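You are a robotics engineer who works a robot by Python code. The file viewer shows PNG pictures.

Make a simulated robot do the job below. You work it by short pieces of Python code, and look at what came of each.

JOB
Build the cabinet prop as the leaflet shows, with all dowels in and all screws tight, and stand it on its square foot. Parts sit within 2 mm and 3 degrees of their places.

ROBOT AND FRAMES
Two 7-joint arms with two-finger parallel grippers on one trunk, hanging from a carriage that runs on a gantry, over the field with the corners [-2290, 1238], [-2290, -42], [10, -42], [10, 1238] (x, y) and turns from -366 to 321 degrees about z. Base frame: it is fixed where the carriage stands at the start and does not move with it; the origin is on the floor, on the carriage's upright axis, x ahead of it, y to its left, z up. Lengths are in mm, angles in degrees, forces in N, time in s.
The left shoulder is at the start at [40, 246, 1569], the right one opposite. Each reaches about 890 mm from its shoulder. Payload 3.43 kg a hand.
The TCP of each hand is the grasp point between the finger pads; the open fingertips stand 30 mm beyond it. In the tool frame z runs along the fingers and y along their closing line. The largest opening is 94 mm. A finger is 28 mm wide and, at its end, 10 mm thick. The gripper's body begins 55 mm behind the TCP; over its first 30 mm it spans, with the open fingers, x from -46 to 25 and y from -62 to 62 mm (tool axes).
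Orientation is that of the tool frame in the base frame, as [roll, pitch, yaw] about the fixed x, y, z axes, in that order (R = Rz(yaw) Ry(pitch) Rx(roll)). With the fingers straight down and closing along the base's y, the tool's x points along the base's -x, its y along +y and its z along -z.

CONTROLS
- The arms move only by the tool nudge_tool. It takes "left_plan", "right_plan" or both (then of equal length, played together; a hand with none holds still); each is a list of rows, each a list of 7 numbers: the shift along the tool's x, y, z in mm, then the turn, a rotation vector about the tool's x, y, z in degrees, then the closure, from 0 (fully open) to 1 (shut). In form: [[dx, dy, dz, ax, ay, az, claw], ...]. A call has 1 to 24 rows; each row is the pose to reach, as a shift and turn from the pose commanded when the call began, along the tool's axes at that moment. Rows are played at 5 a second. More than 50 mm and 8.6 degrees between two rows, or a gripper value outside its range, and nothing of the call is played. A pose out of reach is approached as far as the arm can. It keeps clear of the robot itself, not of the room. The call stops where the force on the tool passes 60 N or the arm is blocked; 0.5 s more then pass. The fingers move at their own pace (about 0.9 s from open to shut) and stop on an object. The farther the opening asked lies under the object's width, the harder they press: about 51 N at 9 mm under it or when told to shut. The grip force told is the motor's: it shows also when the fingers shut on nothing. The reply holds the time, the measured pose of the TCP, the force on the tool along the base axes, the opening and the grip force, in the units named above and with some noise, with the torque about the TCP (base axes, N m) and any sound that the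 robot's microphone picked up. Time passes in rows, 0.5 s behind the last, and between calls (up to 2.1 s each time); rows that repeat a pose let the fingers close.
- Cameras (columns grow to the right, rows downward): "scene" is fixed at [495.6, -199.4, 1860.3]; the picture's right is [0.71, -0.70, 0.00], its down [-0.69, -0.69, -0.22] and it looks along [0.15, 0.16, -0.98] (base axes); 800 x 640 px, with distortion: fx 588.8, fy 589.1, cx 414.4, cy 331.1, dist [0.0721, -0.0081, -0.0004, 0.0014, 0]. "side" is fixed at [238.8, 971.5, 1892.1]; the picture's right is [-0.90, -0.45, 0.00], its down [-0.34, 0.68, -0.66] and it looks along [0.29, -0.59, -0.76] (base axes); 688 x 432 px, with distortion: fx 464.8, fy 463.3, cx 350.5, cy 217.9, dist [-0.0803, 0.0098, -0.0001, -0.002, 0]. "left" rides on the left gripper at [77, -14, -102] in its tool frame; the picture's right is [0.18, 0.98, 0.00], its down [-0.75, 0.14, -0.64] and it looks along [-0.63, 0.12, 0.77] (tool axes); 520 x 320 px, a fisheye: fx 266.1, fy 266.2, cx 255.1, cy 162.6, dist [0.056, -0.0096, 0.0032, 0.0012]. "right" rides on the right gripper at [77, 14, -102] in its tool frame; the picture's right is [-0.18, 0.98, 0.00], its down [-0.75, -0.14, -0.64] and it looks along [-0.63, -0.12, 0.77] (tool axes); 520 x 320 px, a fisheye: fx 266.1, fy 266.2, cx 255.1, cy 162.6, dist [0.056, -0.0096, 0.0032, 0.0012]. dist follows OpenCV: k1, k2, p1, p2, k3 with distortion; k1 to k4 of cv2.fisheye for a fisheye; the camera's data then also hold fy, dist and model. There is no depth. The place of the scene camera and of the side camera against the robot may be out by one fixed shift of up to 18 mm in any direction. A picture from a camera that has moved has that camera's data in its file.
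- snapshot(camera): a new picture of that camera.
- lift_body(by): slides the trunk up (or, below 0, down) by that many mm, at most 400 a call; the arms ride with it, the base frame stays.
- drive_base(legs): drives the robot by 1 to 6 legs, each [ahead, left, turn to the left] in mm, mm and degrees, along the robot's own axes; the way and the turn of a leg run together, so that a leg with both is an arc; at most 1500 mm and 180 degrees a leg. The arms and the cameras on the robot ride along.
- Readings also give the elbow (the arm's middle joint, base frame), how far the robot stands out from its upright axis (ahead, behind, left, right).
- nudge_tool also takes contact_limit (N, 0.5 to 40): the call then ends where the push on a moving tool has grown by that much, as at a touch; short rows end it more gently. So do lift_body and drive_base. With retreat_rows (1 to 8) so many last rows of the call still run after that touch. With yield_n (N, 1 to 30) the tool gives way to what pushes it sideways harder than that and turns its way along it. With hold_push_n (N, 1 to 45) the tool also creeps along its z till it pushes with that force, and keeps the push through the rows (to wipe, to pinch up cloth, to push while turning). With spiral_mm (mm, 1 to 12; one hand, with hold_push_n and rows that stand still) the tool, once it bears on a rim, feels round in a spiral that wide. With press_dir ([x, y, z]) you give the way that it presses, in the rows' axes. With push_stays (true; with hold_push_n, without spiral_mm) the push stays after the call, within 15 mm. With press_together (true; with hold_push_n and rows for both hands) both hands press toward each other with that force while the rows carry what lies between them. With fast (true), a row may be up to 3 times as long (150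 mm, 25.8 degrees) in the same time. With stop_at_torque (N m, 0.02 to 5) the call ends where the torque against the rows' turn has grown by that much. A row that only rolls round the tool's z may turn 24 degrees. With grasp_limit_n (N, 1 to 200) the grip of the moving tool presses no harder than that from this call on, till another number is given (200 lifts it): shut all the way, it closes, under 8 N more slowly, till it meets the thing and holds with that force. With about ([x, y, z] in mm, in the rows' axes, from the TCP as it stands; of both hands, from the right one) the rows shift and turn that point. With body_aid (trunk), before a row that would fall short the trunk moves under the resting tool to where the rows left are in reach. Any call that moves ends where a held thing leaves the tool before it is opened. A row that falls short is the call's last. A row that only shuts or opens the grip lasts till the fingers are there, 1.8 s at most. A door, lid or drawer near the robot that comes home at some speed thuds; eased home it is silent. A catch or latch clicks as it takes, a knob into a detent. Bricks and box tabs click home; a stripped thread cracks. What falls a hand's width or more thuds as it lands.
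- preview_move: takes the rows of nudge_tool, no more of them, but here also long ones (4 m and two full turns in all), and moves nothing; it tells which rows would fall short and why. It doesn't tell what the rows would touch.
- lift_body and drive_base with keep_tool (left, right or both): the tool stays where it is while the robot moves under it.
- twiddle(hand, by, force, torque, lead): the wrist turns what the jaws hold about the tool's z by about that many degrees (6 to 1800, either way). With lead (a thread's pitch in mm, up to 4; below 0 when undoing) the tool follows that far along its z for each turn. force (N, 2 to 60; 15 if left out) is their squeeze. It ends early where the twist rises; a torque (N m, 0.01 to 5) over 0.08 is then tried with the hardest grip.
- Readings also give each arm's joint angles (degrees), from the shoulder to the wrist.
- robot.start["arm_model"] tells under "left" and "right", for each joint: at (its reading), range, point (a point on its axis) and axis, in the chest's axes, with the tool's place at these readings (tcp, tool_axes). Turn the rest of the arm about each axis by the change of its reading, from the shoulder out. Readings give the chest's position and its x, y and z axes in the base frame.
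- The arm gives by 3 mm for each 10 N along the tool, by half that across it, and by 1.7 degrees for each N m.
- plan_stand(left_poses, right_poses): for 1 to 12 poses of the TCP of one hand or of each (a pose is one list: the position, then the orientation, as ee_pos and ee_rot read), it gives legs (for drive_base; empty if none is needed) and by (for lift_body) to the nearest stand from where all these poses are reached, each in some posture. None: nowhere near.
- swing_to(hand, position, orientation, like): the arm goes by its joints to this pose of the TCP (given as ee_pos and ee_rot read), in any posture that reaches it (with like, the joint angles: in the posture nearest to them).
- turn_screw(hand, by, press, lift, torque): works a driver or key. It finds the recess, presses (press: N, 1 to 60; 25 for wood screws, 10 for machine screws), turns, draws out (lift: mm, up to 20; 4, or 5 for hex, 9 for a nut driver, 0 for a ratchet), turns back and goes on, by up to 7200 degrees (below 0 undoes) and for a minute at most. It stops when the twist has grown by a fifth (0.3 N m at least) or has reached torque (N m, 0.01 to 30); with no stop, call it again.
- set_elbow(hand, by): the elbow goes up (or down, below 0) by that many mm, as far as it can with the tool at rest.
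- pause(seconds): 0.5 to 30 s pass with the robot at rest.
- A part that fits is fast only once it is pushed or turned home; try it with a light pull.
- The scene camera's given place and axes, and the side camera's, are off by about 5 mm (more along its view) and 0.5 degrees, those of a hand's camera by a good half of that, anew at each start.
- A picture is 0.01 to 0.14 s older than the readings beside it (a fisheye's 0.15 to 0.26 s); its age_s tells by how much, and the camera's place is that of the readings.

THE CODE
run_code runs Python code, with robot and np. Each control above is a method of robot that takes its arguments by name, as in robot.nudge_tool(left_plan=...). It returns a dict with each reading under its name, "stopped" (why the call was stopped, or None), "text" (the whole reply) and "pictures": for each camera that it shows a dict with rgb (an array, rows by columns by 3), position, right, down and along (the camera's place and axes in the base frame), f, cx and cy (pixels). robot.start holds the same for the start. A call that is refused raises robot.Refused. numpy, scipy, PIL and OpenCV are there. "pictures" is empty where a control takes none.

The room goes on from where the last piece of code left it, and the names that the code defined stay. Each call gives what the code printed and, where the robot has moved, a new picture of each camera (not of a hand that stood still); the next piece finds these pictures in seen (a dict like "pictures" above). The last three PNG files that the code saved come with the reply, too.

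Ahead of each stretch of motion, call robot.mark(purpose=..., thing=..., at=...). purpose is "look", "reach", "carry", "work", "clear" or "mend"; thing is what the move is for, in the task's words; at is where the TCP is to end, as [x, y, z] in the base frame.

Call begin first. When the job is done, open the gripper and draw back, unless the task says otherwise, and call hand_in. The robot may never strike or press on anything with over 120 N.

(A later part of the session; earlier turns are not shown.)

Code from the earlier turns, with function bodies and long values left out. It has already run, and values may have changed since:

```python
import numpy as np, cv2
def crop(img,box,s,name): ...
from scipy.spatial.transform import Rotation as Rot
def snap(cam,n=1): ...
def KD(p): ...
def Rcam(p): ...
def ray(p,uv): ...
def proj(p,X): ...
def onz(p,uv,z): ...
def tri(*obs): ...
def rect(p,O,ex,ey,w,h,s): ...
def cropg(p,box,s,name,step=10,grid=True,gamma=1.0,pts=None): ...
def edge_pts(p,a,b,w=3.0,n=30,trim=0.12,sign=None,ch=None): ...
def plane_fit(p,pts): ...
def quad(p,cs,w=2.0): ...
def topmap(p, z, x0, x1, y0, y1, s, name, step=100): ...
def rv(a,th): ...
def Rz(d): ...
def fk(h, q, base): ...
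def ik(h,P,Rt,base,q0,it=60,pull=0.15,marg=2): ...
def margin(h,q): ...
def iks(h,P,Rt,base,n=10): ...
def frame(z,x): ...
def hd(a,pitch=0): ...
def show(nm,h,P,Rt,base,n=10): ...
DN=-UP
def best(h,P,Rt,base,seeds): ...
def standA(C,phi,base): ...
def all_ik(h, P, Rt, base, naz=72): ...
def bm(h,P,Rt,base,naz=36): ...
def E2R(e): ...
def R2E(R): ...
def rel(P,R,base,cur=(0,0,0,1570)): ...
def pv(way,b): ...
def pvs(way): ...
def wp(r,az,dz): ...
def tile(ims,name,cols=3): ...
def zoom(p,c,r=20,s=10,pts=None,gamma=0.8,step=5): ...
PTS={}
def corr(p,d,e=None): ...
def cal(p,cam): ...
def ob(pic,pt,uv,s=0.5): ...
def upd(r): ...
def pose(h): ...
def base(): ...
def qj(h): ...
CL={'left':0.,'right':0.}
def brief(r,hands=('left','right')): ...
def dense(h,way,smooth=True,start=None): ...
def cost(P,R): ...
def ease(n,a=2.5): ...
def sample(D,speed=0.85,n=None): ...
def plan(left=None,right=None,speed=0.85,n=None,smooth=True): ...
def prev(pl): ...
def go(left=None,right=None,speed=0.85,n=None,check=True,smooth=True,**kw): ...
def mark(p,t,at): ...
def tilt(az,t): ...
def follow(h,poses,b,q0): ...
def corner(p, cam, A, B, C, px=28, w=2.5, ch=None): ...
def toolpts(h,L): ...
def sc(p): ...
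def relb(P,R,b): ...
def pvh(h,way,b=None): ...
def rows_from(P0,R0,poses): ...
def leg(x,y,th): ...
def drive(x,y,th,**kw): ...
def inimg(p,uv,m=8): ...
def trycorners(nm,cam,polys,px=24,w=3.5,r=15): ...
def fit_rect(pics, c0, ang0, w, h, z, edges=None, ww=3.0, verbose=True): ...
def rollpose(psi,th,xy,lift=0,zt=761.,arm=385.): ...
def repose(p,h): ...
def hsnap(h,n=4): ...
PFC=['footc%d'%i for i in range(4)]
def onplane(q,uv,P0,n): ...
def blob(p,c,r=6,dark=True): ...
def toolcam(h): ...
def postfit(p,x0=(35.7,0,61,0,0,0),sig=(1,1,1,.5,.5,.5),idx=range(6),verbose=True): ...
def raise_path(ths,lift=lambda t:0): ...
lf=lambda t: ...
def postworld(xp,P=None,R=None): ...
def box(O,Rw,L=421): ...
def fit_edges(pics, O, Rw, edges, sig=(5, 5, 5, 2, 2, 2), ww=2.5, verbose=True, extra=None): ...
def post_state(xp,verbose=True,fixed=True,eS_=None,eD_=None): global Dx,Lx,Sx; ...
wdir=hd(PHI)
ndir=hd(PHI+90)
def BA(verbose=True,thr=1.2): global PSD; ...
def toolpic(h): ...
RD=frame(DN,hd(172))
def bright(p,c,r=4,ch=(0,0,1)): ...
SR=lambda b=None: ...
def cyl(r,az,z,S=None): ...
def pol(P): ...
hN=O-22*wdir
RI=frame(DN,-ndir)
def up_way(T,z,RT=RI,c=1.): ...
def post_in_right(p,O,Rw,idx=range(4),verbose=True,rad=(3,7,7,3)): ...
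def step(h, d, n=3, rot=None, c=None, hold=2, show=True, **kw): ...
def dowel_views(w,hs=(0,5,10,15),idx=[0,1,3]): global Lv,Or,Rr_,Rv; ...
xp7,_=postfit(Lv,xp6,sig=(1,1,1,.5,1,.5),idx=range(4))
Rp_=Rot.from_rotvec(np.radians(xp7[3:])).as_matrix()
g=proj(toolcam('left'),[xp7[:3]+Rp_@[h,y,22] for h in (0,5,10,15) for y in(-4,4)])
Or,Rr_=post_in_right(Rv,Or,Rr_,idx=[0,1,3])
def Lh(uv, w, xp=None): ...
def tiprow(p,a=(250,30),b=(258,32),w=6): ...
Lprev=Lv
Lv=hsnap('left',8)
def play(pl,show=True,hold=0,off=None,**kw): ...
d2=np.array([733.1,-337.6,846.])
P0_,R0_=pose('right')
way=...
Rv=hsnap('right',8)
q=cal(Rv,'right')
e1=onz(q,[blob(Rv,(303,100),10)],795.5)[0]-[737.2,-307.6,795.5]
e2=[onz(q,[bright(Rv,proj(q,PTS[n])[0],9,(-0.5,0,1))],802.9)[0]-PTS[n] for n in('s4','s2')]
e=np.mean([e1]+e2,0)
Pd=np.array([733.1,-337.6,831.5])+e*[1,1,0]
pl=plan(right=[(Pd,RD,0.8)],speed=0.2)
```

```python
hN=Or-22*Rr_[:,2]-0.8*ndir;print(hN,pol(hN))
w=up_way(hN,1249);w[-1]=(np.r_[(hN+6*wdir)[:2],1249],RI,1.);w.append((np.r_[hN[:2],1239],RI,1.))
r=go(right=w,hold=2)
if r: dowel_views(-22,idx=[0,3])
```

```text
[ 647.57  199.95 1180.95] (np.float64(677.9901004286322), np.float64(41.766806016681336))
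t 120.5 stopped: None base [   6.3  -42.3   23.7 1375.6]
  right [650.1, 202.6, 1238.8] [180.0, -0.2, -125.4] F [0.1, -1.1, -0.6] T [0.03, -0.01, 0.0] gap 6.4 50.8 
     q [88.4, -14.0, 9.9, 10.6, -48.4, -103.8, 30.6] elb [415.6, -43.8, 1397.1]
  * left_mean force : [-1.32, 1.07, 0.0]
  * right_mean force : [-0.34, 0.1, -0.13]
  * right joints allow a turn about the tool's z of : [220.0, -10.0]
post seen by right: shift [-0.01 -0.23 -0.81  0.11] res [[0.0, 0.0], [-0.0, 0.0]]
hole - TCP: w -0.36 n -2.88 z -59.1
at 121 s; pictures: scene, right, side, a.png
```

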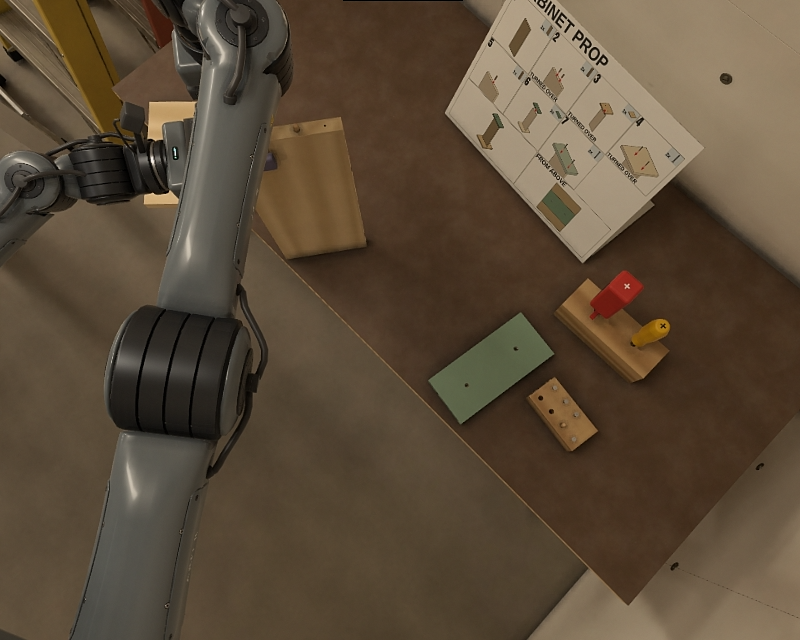

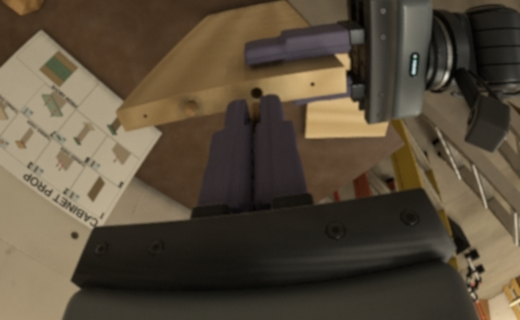

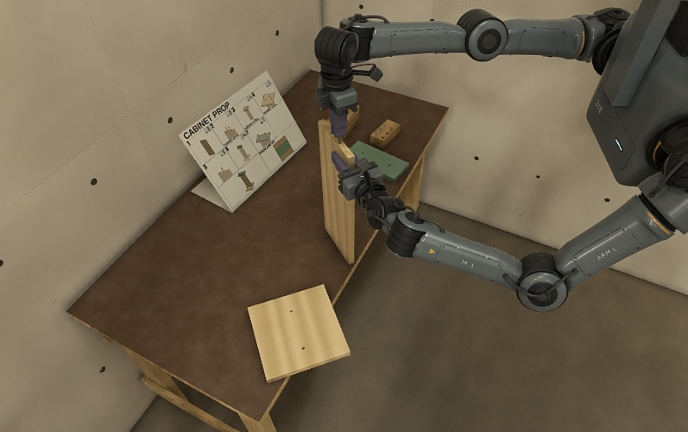

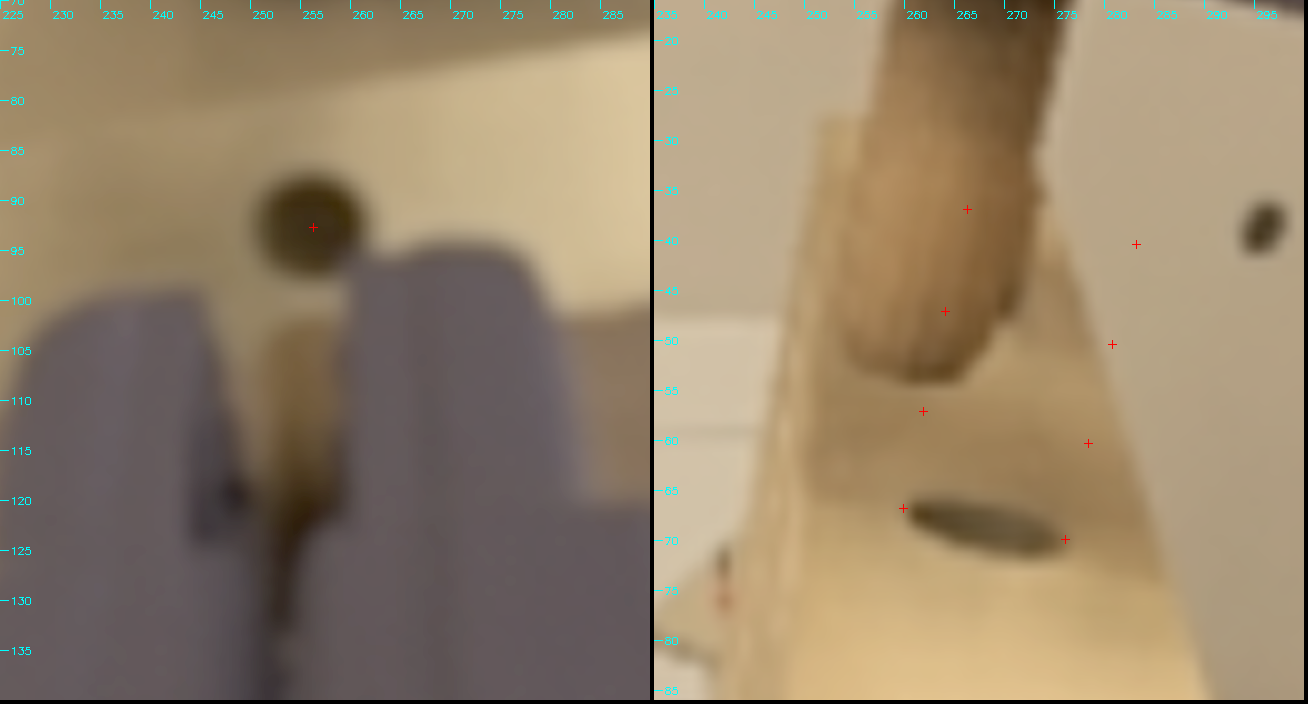

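```python
r=step('right',-0.4*wdir-4.9*ndir+[0,0,-4.5])
dowel_views(-22,idx=[0,3])
```

```text
t 121.6 stopped: None base [   6.3  -42.3   23.7 1375.6]
  right [647.3, 197.6, 1233.8] [-180.0, -0.3, -125.5] F [0.2, -0.6, 0.1] T [-0.01, -0.01, -0.02] gap 6.4 51.1 
     q [88.1, -13.5, 10.7, 10.1, -53.1, -104.1, 34.8] elb [415.5, -46.5, 1395.7]
  * left_mean force : [-0.78, 0.57, 0.1]
  * right_mean force : [-0.44, 0.07, 0.3]
  * right joints allow a turn about the tool's z of : [230.0, -10.0]
post seen by right: shift [-0.19 -0.56 -0.1  -0.03] res [[0.0, -0.0], [-0.0, 0.0]]
hole - TCP: w -0.54 n 2.15 z -54.0
at 122 s; pictures: scene, right, side, a.png
```

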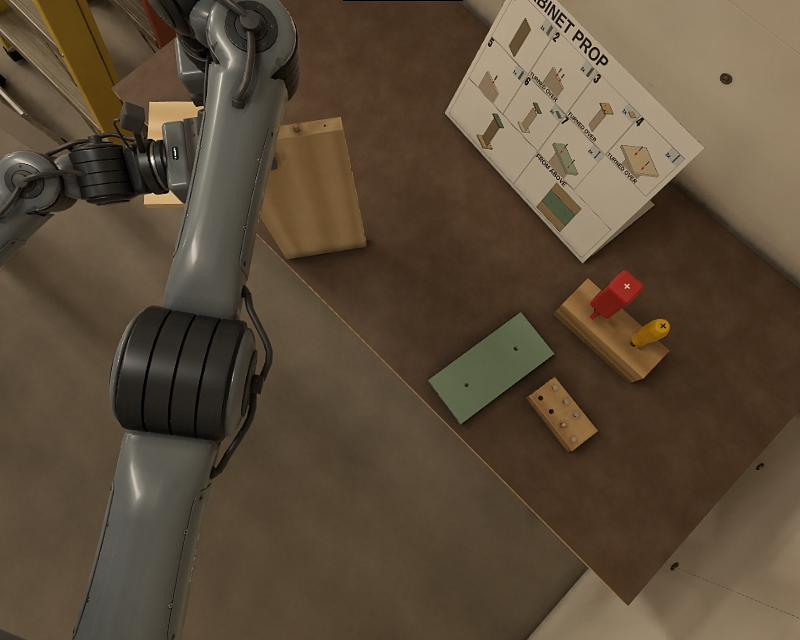

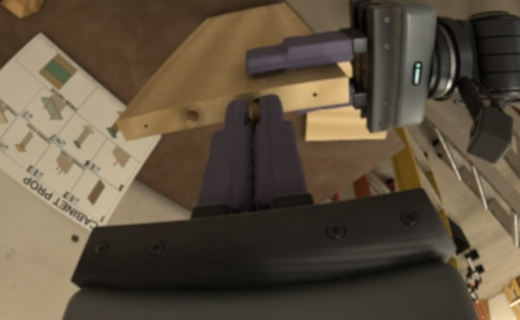

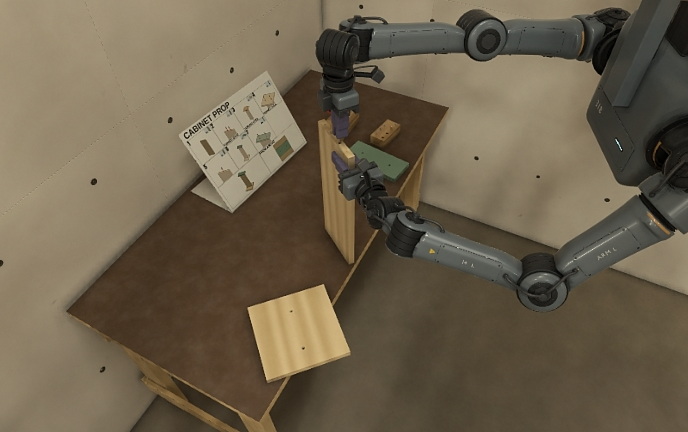

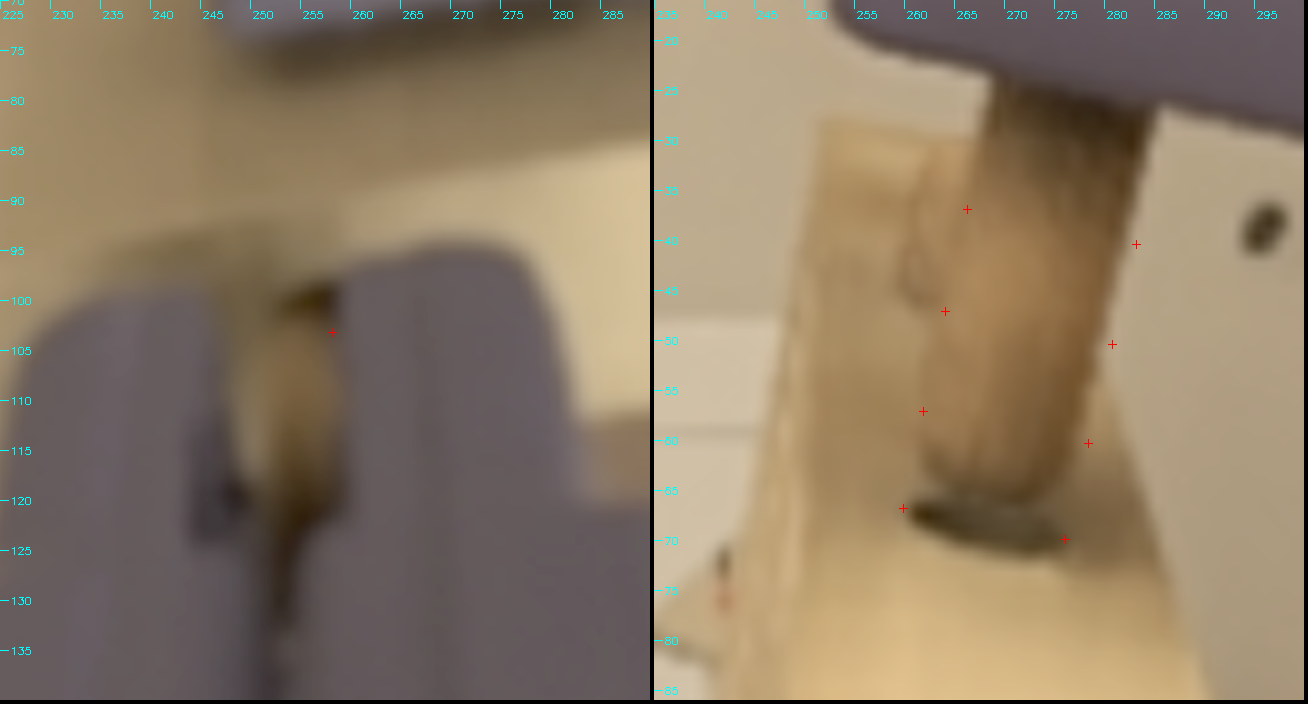

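```python
mark('work','dowel',pose('right')[0]+[0,0,-12])
r=step('right',-0.5*wdir-0.3*ndir+[0,0,-18],n=10,hold=0,contact_limit=14)
Lv=hsnap('left',8);g=proj(toolcam('left'),[xp7[:3]+Rp_@[h,y,-22] for h in (0,5,10,15) for y in(-4,4)])
cropg(Lv,(235,10,315,85),9,'a.png',gamma=0.8,step=5,pts=g)
```

```text
t 123.5 stopped: stopped in row 7 (right hand): the force on the tool changed by as much as was asked; the commanded pose now lies on the row's line, as far along as the tool got base [   6.3  -42.3   23.7 1375.5]
  right [647.2, 199.4, 1231.6] [179.9, -0.3, -125.5] F [-0.2, -0.6, 1.5] T [0.0, 0.01, -0.03] gap 6.4 51.0 
     q [87.9, -13.5, 10.3, 10.3, -52.6, -103.7, 34.2] elb [418.9, -47.5, 1394.9]
  * right joints allow a turn about the tool's z of : [230.0, -10.0]
  * stopped in row 7 (right hand) : the force on the tool changed by as much as was asked; the commanded pose now lies on the row's line, as far along as the tool got
at 124 s; pictures: scene, left, side, a.png
```

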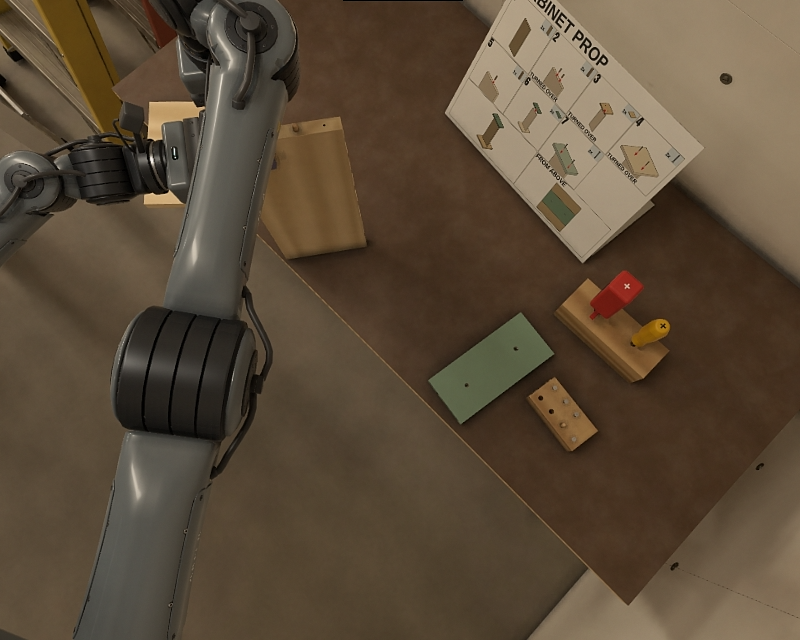

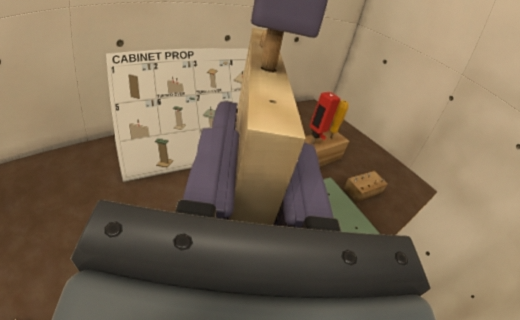

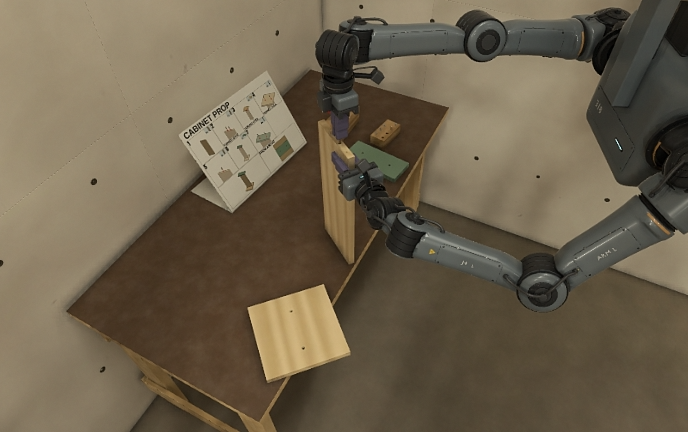

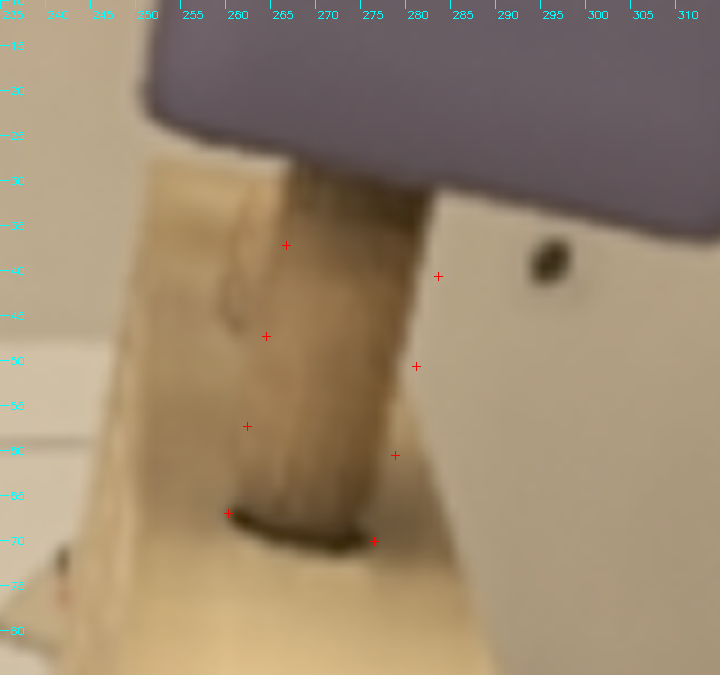

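```python
r=step('right',-0.9*wdir-0.9*ndir,n=1,hold=0,show=False)
r=upd(robot.nudge_tool(right_plan=[[0,0,0,0,0,0,1.]]*6,hold_push_n=15,spiral_mm=2.5));brief(r,['right'])
Lv=hsnap('left',8);cropg(Lv,(235,10,315,85),9,'a.png',gamma=0.8,step=5,pts=g)
```

```text
t 130.7 stopped: stopped in row 6 (right hand): it sank and bears again, or is held from two sides; the commanded pose is now the measured one base [   6.3  -42.3   23.7 1375.5]
  right [646.8, 199.2, 1216.2] [179.9, 0.1, -125.4] F [-1.2, -0.5, -0.4] T [-0.01, -0.09, 0.03] gap 6.4 51.5 
     q [86.4, -13.3, 9.6, 10.6, -55.6, -102.3, 36.9] elb [421.4, -46.8, 1385.8]
  * left_mean force : [-0.49, 0.74, -0.01]
  * right_mean force : [-0.88, 0.04, 9.05]
  * right joints allow a turn about the tool's z of : [230.0, -20.0]
  * the right tool went since the first touch : [-0.8, -0.2, -10.9]
  * stopped in row 6 (right hand) : it sank and bears again, or is held from two sides; the commanded pose is now the measured one
at 131 s; pictures: scene, right, left, side, a.png
```

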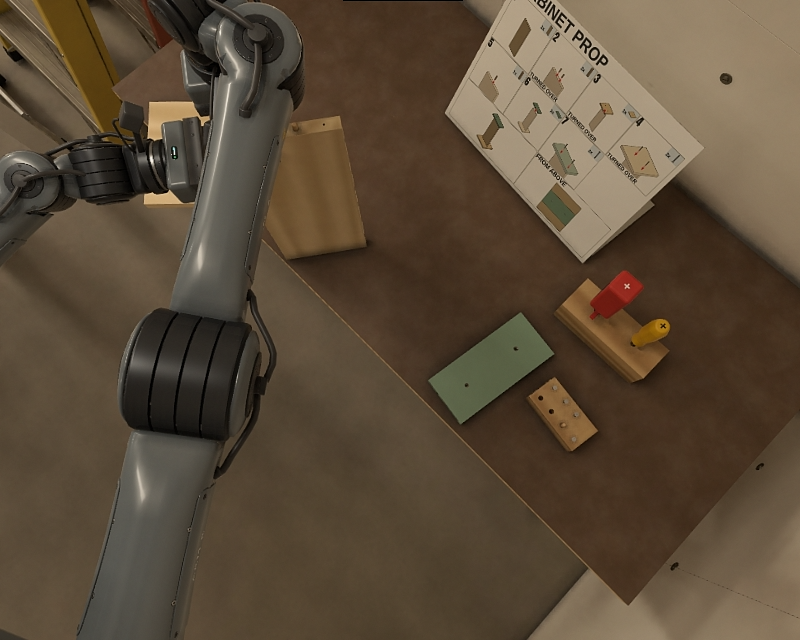

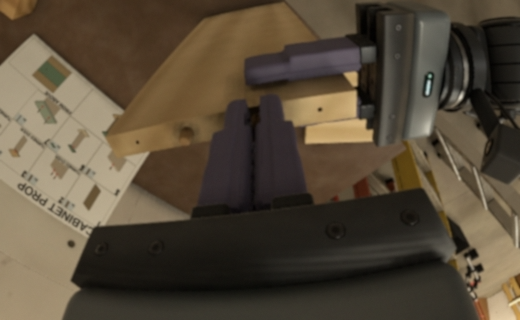

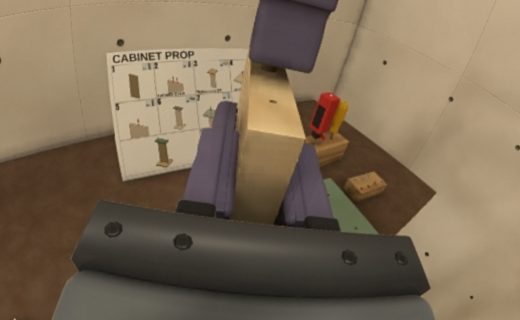

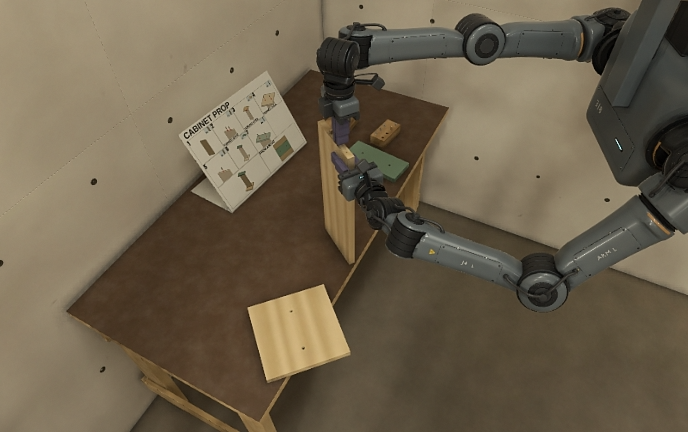

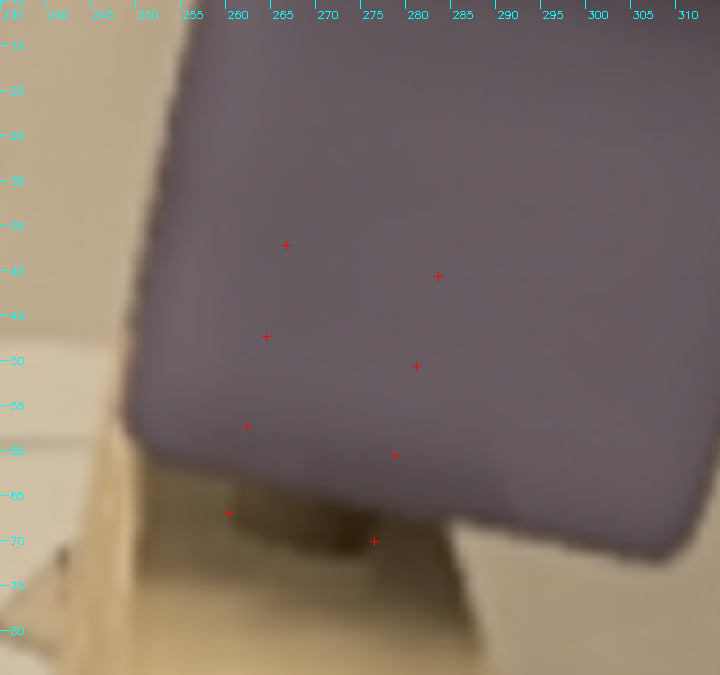

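```python
P0_,R0_=pose('right');mark('work','dowel',np.r_[P0_[:2],1221])
pl={'right':[(P0_,R0_,0.84),(P0_,R0_,0.84),(P0_+[0,0,6],R0_,0.84),(P0_+[0,0,14],R0_,0.84),(P0_+[0,0,19],R0_,0.84),(P0_+[0,0,20],R0_,0.84)]}
r=play(pl,hold=0)
Lv=hsnap('left',8);cropg(Lv,(235,10,315,85),9,'a.png',gamma=0.8,step=5,pts=g)
```

```text
t 132.6 stopped: None base [   6.3  -42.3   23.7 1375.6]
  right [645.3, 198.8, 1237.7] [179.9, 0.2, -125.3] F [0.7, -0.5, -0.5] T [-0.01, 0.01, 0.01] gap 14.8 0.1 
     q [88.5, -13.5, 11.1, 9.7, -54.2, -103.8, 35.7] elb [416.3, -44.6, 1396.3]
  * right joints allow a turn about the tool's z of : [230.0, -10.0]
at 133 s; pictures: scene, right, left, side, a.png
```

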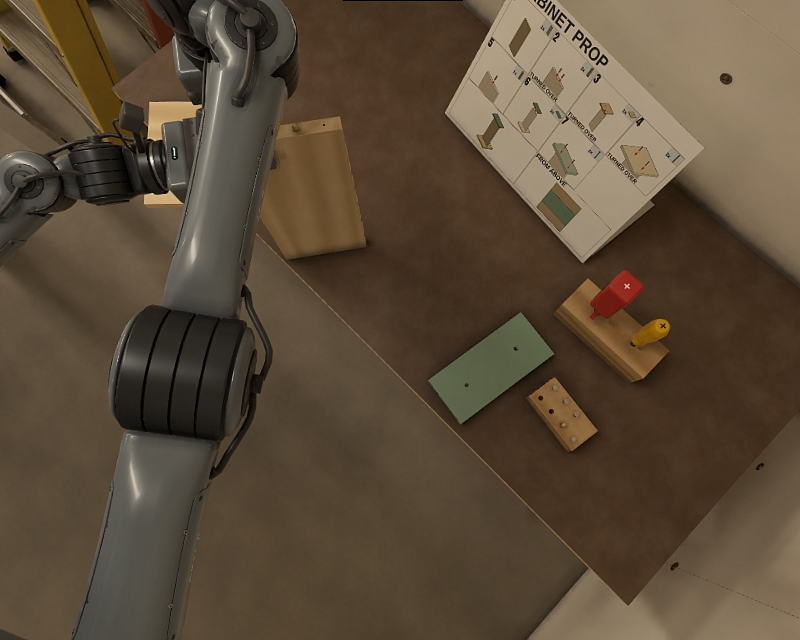

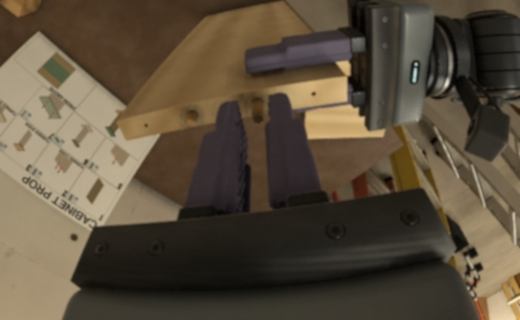

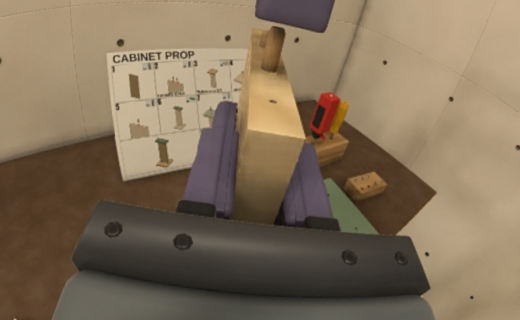

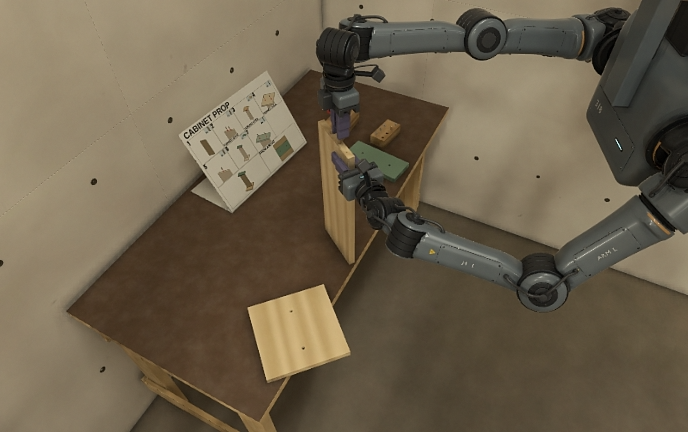

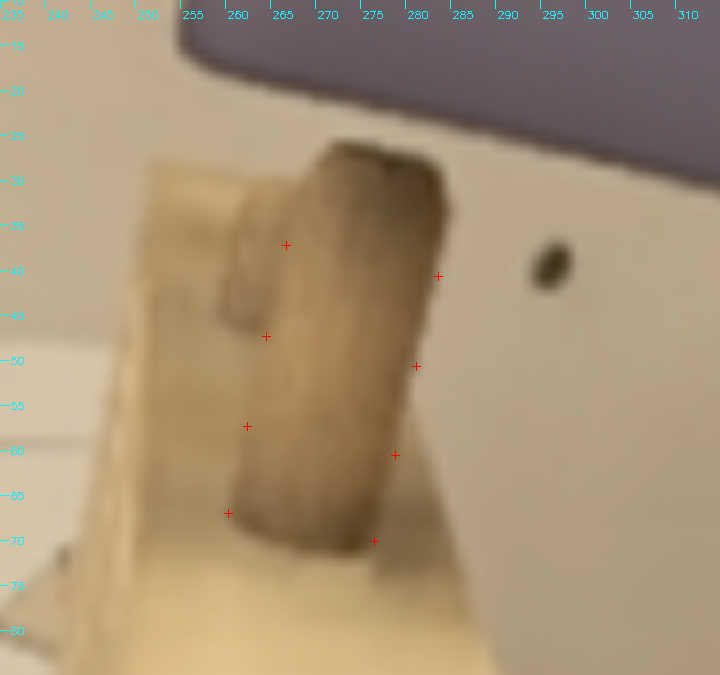

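```python
P0_,R0_=pose('right')
r=play({'right':[(P0_,R0_,1.),(P0_+[0,0,-1],R0_,1.),(P0_+[0,0,-3],R0_,1.)]},show=False)
r=upd(robot.nudge_tool(right_plan=[[0,0,0,0,0,0,1.]]*22,hold_push_n=45));brief(r)
Lv=hsnap('left',8);cropg(Lv,(235,10,315,85),9,'a.png',gamma=0.8,step=5,pts=g)
print(Lh([tiprow(Lv,(252,48),(258,49.5),8)],-30))
```

```text
t 138.7 stopped: None base [   6.3  -42.3   23.7 1374.6]
  left [629.1, 217.9, 1143.6] [29.9, -89.0, 115.0] F [-1.5, 3.9, -0.6] T [-0.28, -0.09, 0.38] gap 22.4 50.6 
     q [35.4, 11.1, -25.3, 72.4, -39.1, 6.8, -154.2] elb [123.6, 337.1, 1116.4]
  right [652.3, 200.9, 1220.6] [-179.8, 1.3, -125.4] F [0.8, -2.8, 45.0] T [0.07, 0.06, 0.04] gap 0.2 38.6 
     q [86.3, -13.2, 9.0, 11.3, -55.9, -101.5, 36.9] elb [420.1, -48.1, 1385.9]
  * left_mean force : [0.56, 4.66, 0.96]
  * right_mean force : [-3.77, -3.38, 37.38]
  * right joints allow a turn about the tool's z of : [230.0, -210.0]
[[11.58 -8.57]]
at 139 s; pictures: scene, right, left, side, a.png
```

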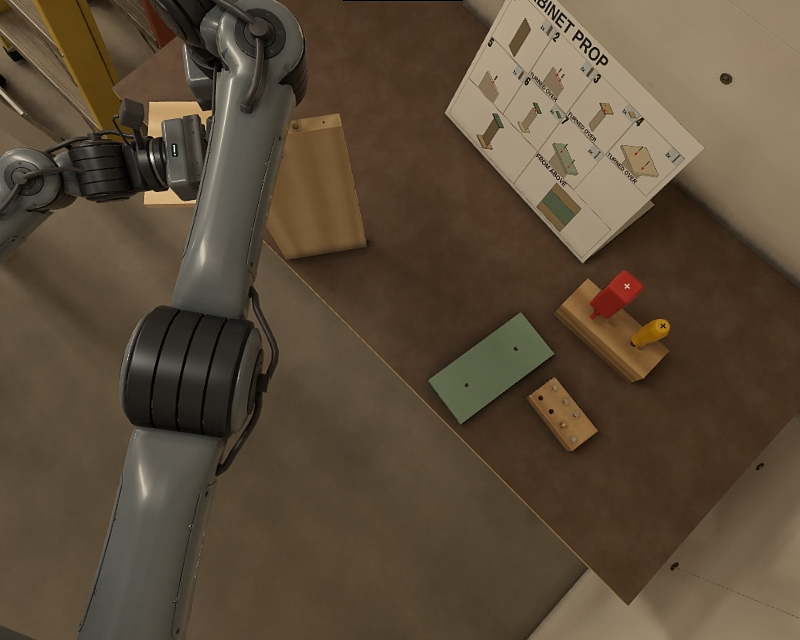

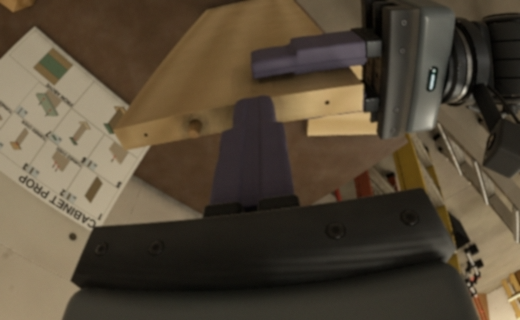

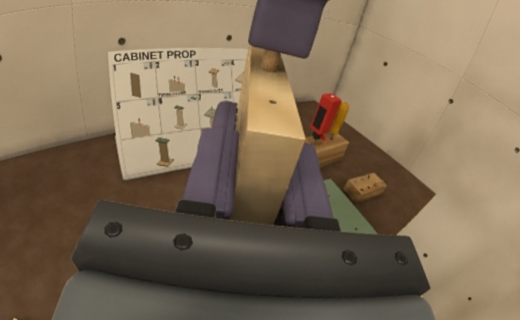

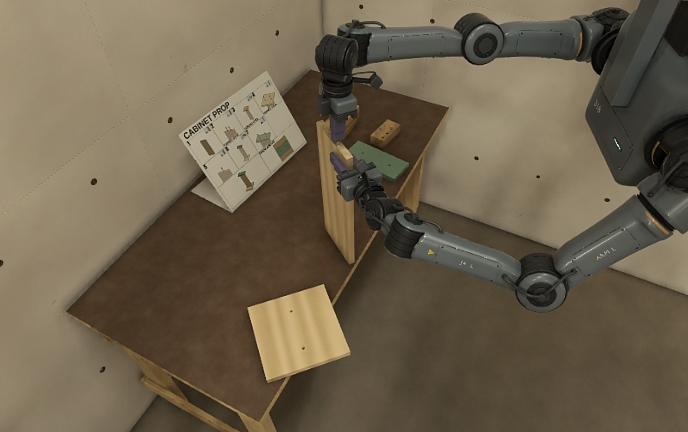

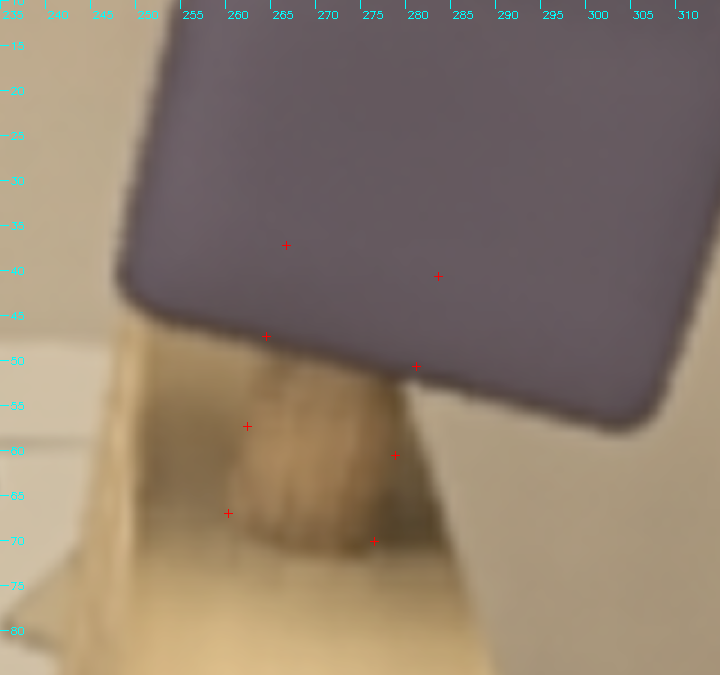

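```python
Lprev=Lv
r=step('right',[-1,-1,-4],n=3,hold=3)
Lv=hsnap('left',8);print([Lh([tiprow(p,(252,47),(258,48.5),7)],-30) for p in (Lprev,Lv)])
```

```text
t 140.0 stopped: None base [   6.3  -42.3   23.7 1374.7]
  right [650.5, 202.3, 1220.2] [-179.9, 1.7, -125.3] F [-1.8, -0.4, 53.4] T [0.09, 0.17, -0.01] gap 0.2 38.8 
     q [86.2, -13.1, 9.1, 11.4, -57.1, -101.3, 38.0] elb [420.1, -48.1, 1385.9]
  * left_mean force : [-2.12, 2.96, 0.0]
  * right_mean force : [-2.05, -1.32, 52.92]
  * right joints allow a turn about the tool's z of : [230.0, -210.0]
[array([[11.59, -8.68]]), array([[11.11, -8.7 ]])]
at 140 s; pictures: scene, side
```

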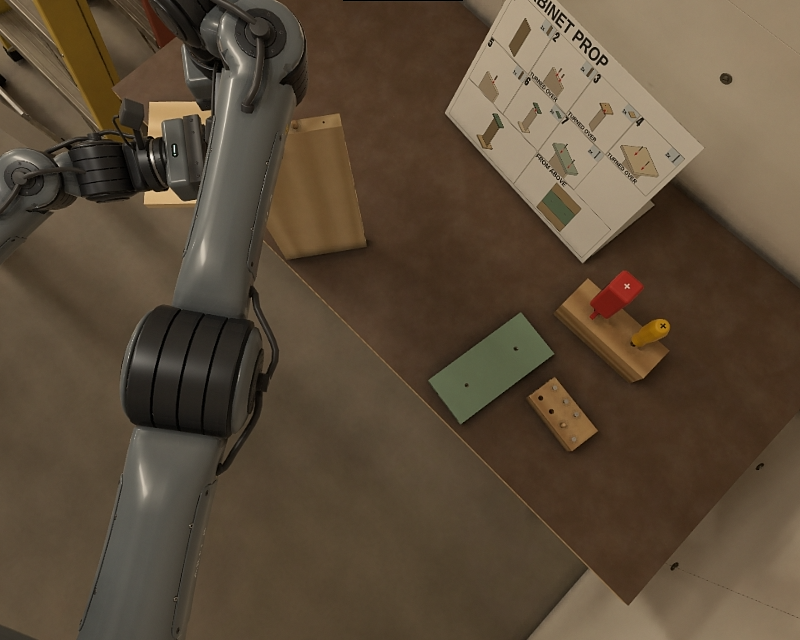

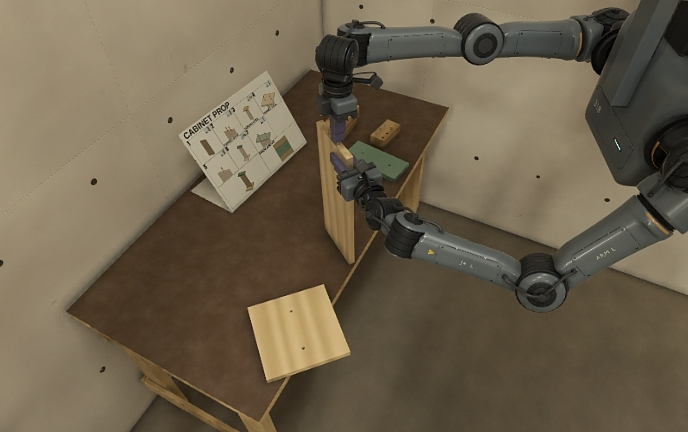

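```python
mark('clear','dowel',pose('right')[0]+[0,0,18])
r=step('right',[0,0,46],n=4,hold=0)
Lv=hsnap('left',10);xp7,_=postfit(Lv,xp7,sig=(1,1,1,.5,1,.5),idx=range(3))
Rp_=Rot.from_rotvec(np.radians(xp7[3:])).as_matrix()
g=proj(toolcam('left'),[xp7[:3]+Rp_@[h,y,w] for h in (0,10) for y in(-4,0,4) for w in(-22,22)])
cropg(Lv,(240,15,300,80),12,'a.png',gamma=0.8,step=5,pts=g)
PL_,RL_=pose('left')
for th in (50,53,56):
    way=[relb(PL_,RL_,(6,-42,23.7,z)) for z in(1300,1235,1170)]+[relb(PL_,RL_,(9,-42,t,1170)) for t in np.linspace(28,th,7)]
    print(th,pvh('left',way))
print([PTS[n] for n in PFC],PTS['redtop'])
```

```text
t 141.8 stopped: None base [   6.3  -42.3   23.7 1377.2]
  right [645.9, 201.1, 1236.7] [179.9, 0.1, -125.3] F [1.3, -0.1, 0.0] T [-0.02, 0.0, 0.01] gap 0.2 38.6 
     q [88.6, -13.5, 10.8, 9.5, -53.9, -103.5, 35.6] elb [418.0, -46.7, 1397.7]
  * right joints allow a turn about the tool's z of : [230.0, -10.0]
post in tool [37.91 -0.46 46.89  0.09 -0.31 -0.01] res [[-0.1, -0.1], [-0.1, -0.1], [0.1, 0.1], [-6.7, 1.0], [-4.0, 0.1], [-5.7, -4.2]]
50 left hand would fall short: row 3, 4, 5, 6, 7, 8, 9, 10 (row 3: the arm would meet the other arm; short by 11.0 mm and 0.0 degrees; the last pose is in reach with the trunk moved by 50.0 mm; )
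53 left hand would fall short: row 3, 4, 5, 6, 7, 8, 9, 10 (row 3: the arm would meet the other arm; short by 11.0 mm and 0.0 degrees; the last pose is in reach with the trunk moved by 50.0 mm; )
56 left hand would fall short: row 3, 4, 5, 6, 7, 8, 9, 10 (row 3: the arm would meet the other arm; short by 11.0 mm and 0.0 degrees; the last pose is in reach with the trunk moved by 50.0 mm; )
[array([472.91, 497.35, 777.56]), array([633.46, 346.46, 777.39]), array([784.6 , 507.16, 777.47]), array([623.26, 657.61, 777.55])] [ 918.08 -268.99  984.3 ]
at 142 s; pictures: scene, right, left, side, a.png
```

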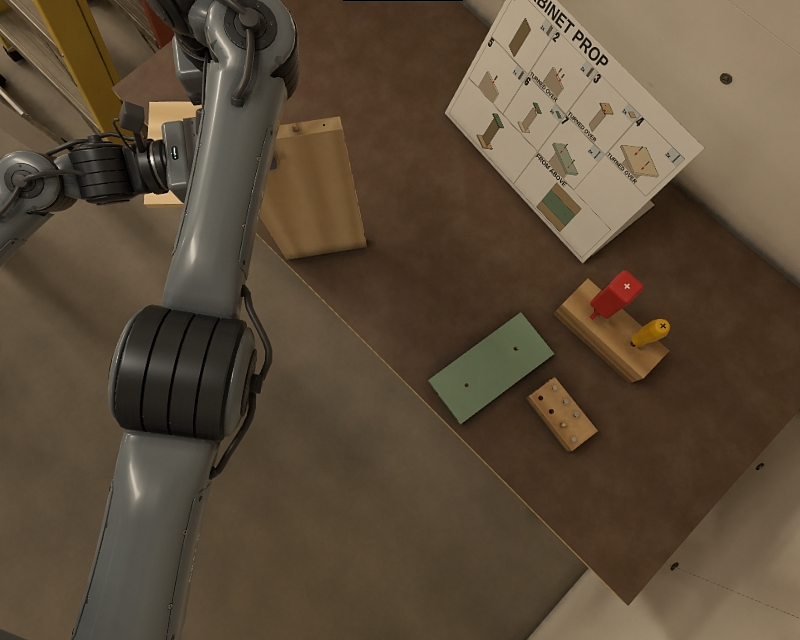

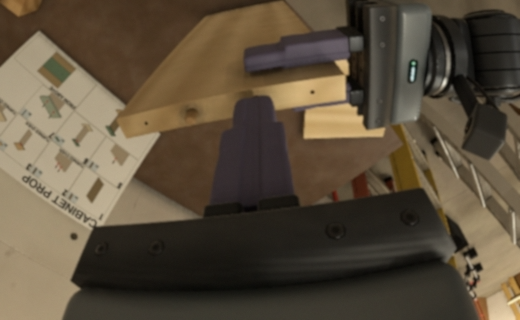

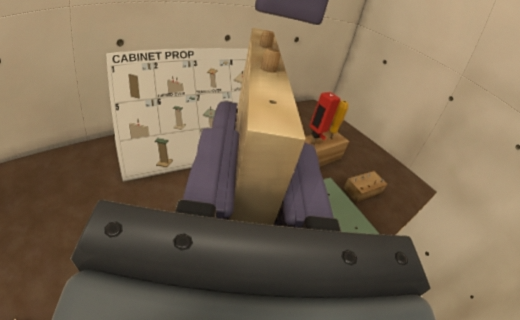

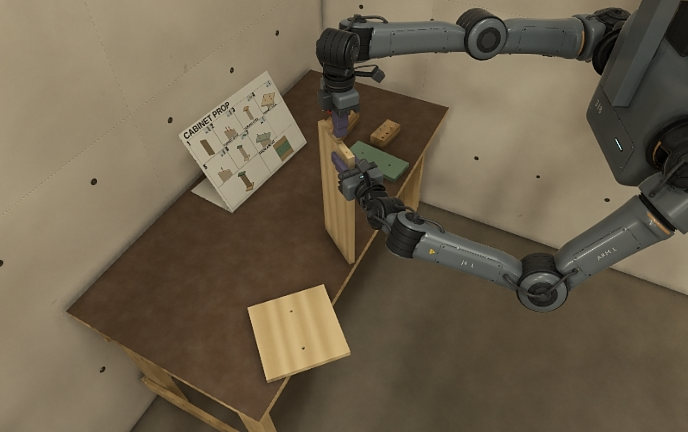

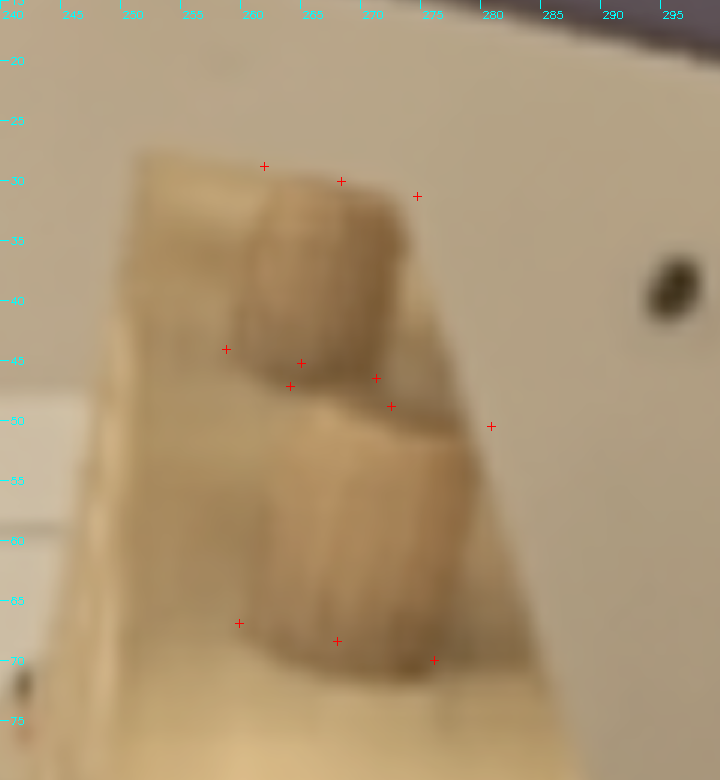

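```python
Fc=np.array([PTS[n] for n in PFC]);nB=((Fc[3]-Fc[0])+(Fc[2]-Fc[1]));nB[2]=0;nB/=np.linalg.norm(nB);psiB=np.degrees(np.arctan2(nB[1],nB[0]))
tB=hd(psiB+90);cFt=Fc.mean(0);PgF=cFt-80*nB+35*tB;PgF[2]=768.6;RgF=frame(nB,-tB);print(psiB,PgF,PgF+31*nB-14*tB)
bB=(9,-42,51,1170)
Pw,Rw_=relb([425,305,775],frame(hd(50),hd(-40)),bB);print(Pw)
mark('reach','square foot',PgF)
way=[([600,135,1236],frame(hd(45,-65),hd(250)),0.9),([548,75,1130],frame(hd(28,-28),hd(280,-30)),0.6),(Pw,Rw_,0.36)]
pl=plan(right=way);print(len(pl['right']),prev(pl))
Cp=np.array([666,187,0.])
for P,R,c in pl['right']: print(P.round(0),round((P+31*R[:,2]-Cp)@ndir),(P+31*R[:,2]).round(0)[2])
```

```text
46.790443278676136 [548.28 467.8  768.6 ] [579.71 480.81 768.6 ]
[535.12  75.25 982.2 ]
18 right hand would fall short: row 2, 3, 4, 5, 6, 7, 8, 9, 10, 11, 12, 13, 14, 15, 16, 17, 18 (row 2: joint 4, 5 at its end (1 is at the shoulder); short by 5.0 mm and 2.0 degrees; another posture of the arm reaches the last pose; with body_aid the robot looks for a place from which the rows are in reach)
[ 641.  194. 1237.] -7 1206.0
[ 632.  181. 1237.] -21 1206.0
[ 622.  165. 1237.] -37 1206.0
[ 611.  150. 1236.] -52 1207.0
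[ 601.  137. 1236.] -66 1208.0
[ 591.  124. 1232.] -80 1205.0
[ 580.  110. 1219.] -95 1194.0
[ 570.   97. 1199.] -110 1176.0
[ 561.   86. 1176.] -122 1156.0
[ 553.   78. 1152.] -131 1135.0
[ 548.   75. 1130.] -135 1116.0
[ 545.   75. 1109.] -137 1097.0
[ 542.   75. 1087.] -138 1077.0
[ 539.   75. 1063.] -139 1056.0
[ 537.   75. 1039.] -140 1034.0
[ 536.   75. 1014.] -140 1011.0
[535.  75. 993.] -140 992.0
[535.  75. 982.] -140 982.0
at 142 s; pictures: scene, side
```

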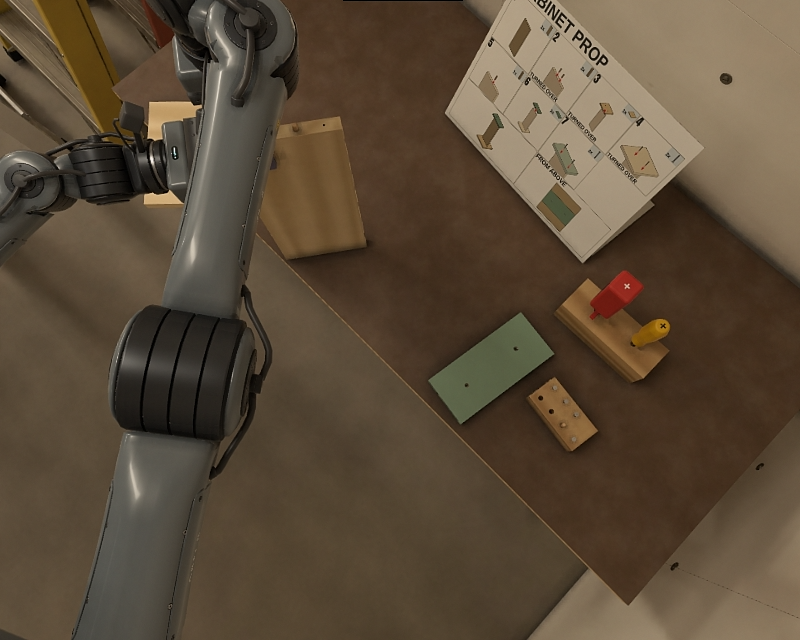

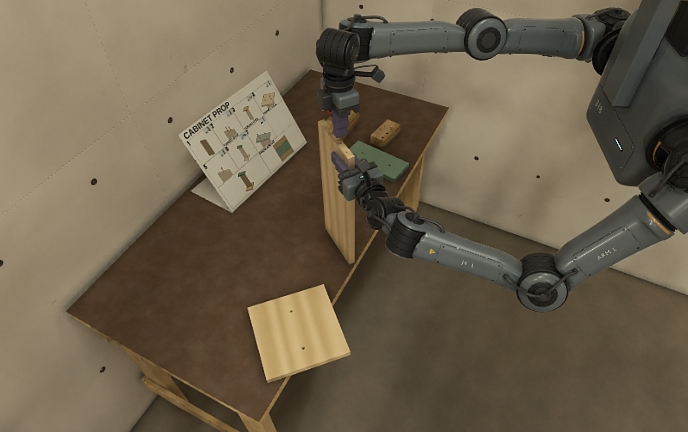

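```python
Rend=Rw_
cands={
'a':[(cyl(680,32,1232),frame(DN,hd(232)),.9),(cyl(672,24,1150),frame(hd(30,-80),hd(235)),.8),(cyl(610,27,1050),frame(hd(28,-45),hd(265,-20)),.6),(Pw,Rend,.36)],
'b':[(cyl(684,33,1236),frame(hd(35,-87),hd(235)),.9),(cyl(675,26,1180),frame(hd(30,-75),hd(240)),.8),(cyl(610,29,1070),frame(hd(28,-40),hd(270,-20)),.6),(Pw,Rend,.36)],
'c':[(cyl(690,33,1236),frame(DN,hd(235)),.9),(cyl(680,26,1170),frame(hd(30,-85),hd(240)),.8),(cyl(610,29,1060),frame(hd(28,-45),hd(270,-20)),.6),(Pw,Rend,.36)],
'd':[(cyl(684,33,1236),frame(hd(125,-86),hd(235)),.9),(cyl(660,28,1190),frame(hd(70,-72),hd(245)),.8),(cyl(600,30,1070),frame(hd(35,-40),hd(275,-20)),.6),(Pw,Rend,.36)],
'e':[(cyl(684,33,1236),frame(hd(-55,-86),hd(235)),.9),(cyl(660,28,1190),frame(hd(0,-72),hd(245)),.8),(cyl(600,30,1070),frame(hd(20,-40),hd(275,-20)),.6),(Pw,Rend,.36)]}
for k,w in cands.items():
    pl=plan(right=w);print(k,len(pl['right']),prev(pl)[:170], min(-round((P+31*R[:,2]-Cp)@ndir) for P,R,c in pl['right'] if (P+31*R[:,2])[2]<1195))
```

```text
a 22 every row is in reach 56
b 20 every row is in reach 51
c 21 every row is in reach 49
d 21 right hand would fall short: row 6, 7, 8, 9, 10, 11, 12, 13, 14, 15, 16, 17, 18, 19, 20, 21 (row 6: the arm would meet the robot's body; short by 27.0 mm and 7.0 degrees; 52
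e 19 right hand would fall short: row 5, 6, 7, 8, 9, 10, 11, 12, 13, 14, 15, 16, 17, 18, 19 (row 5: the arm would meet the robot's body; short by 4.0 mm and 1.0 degrees; anoth 55
at 142 s; pictures: scene, side
```

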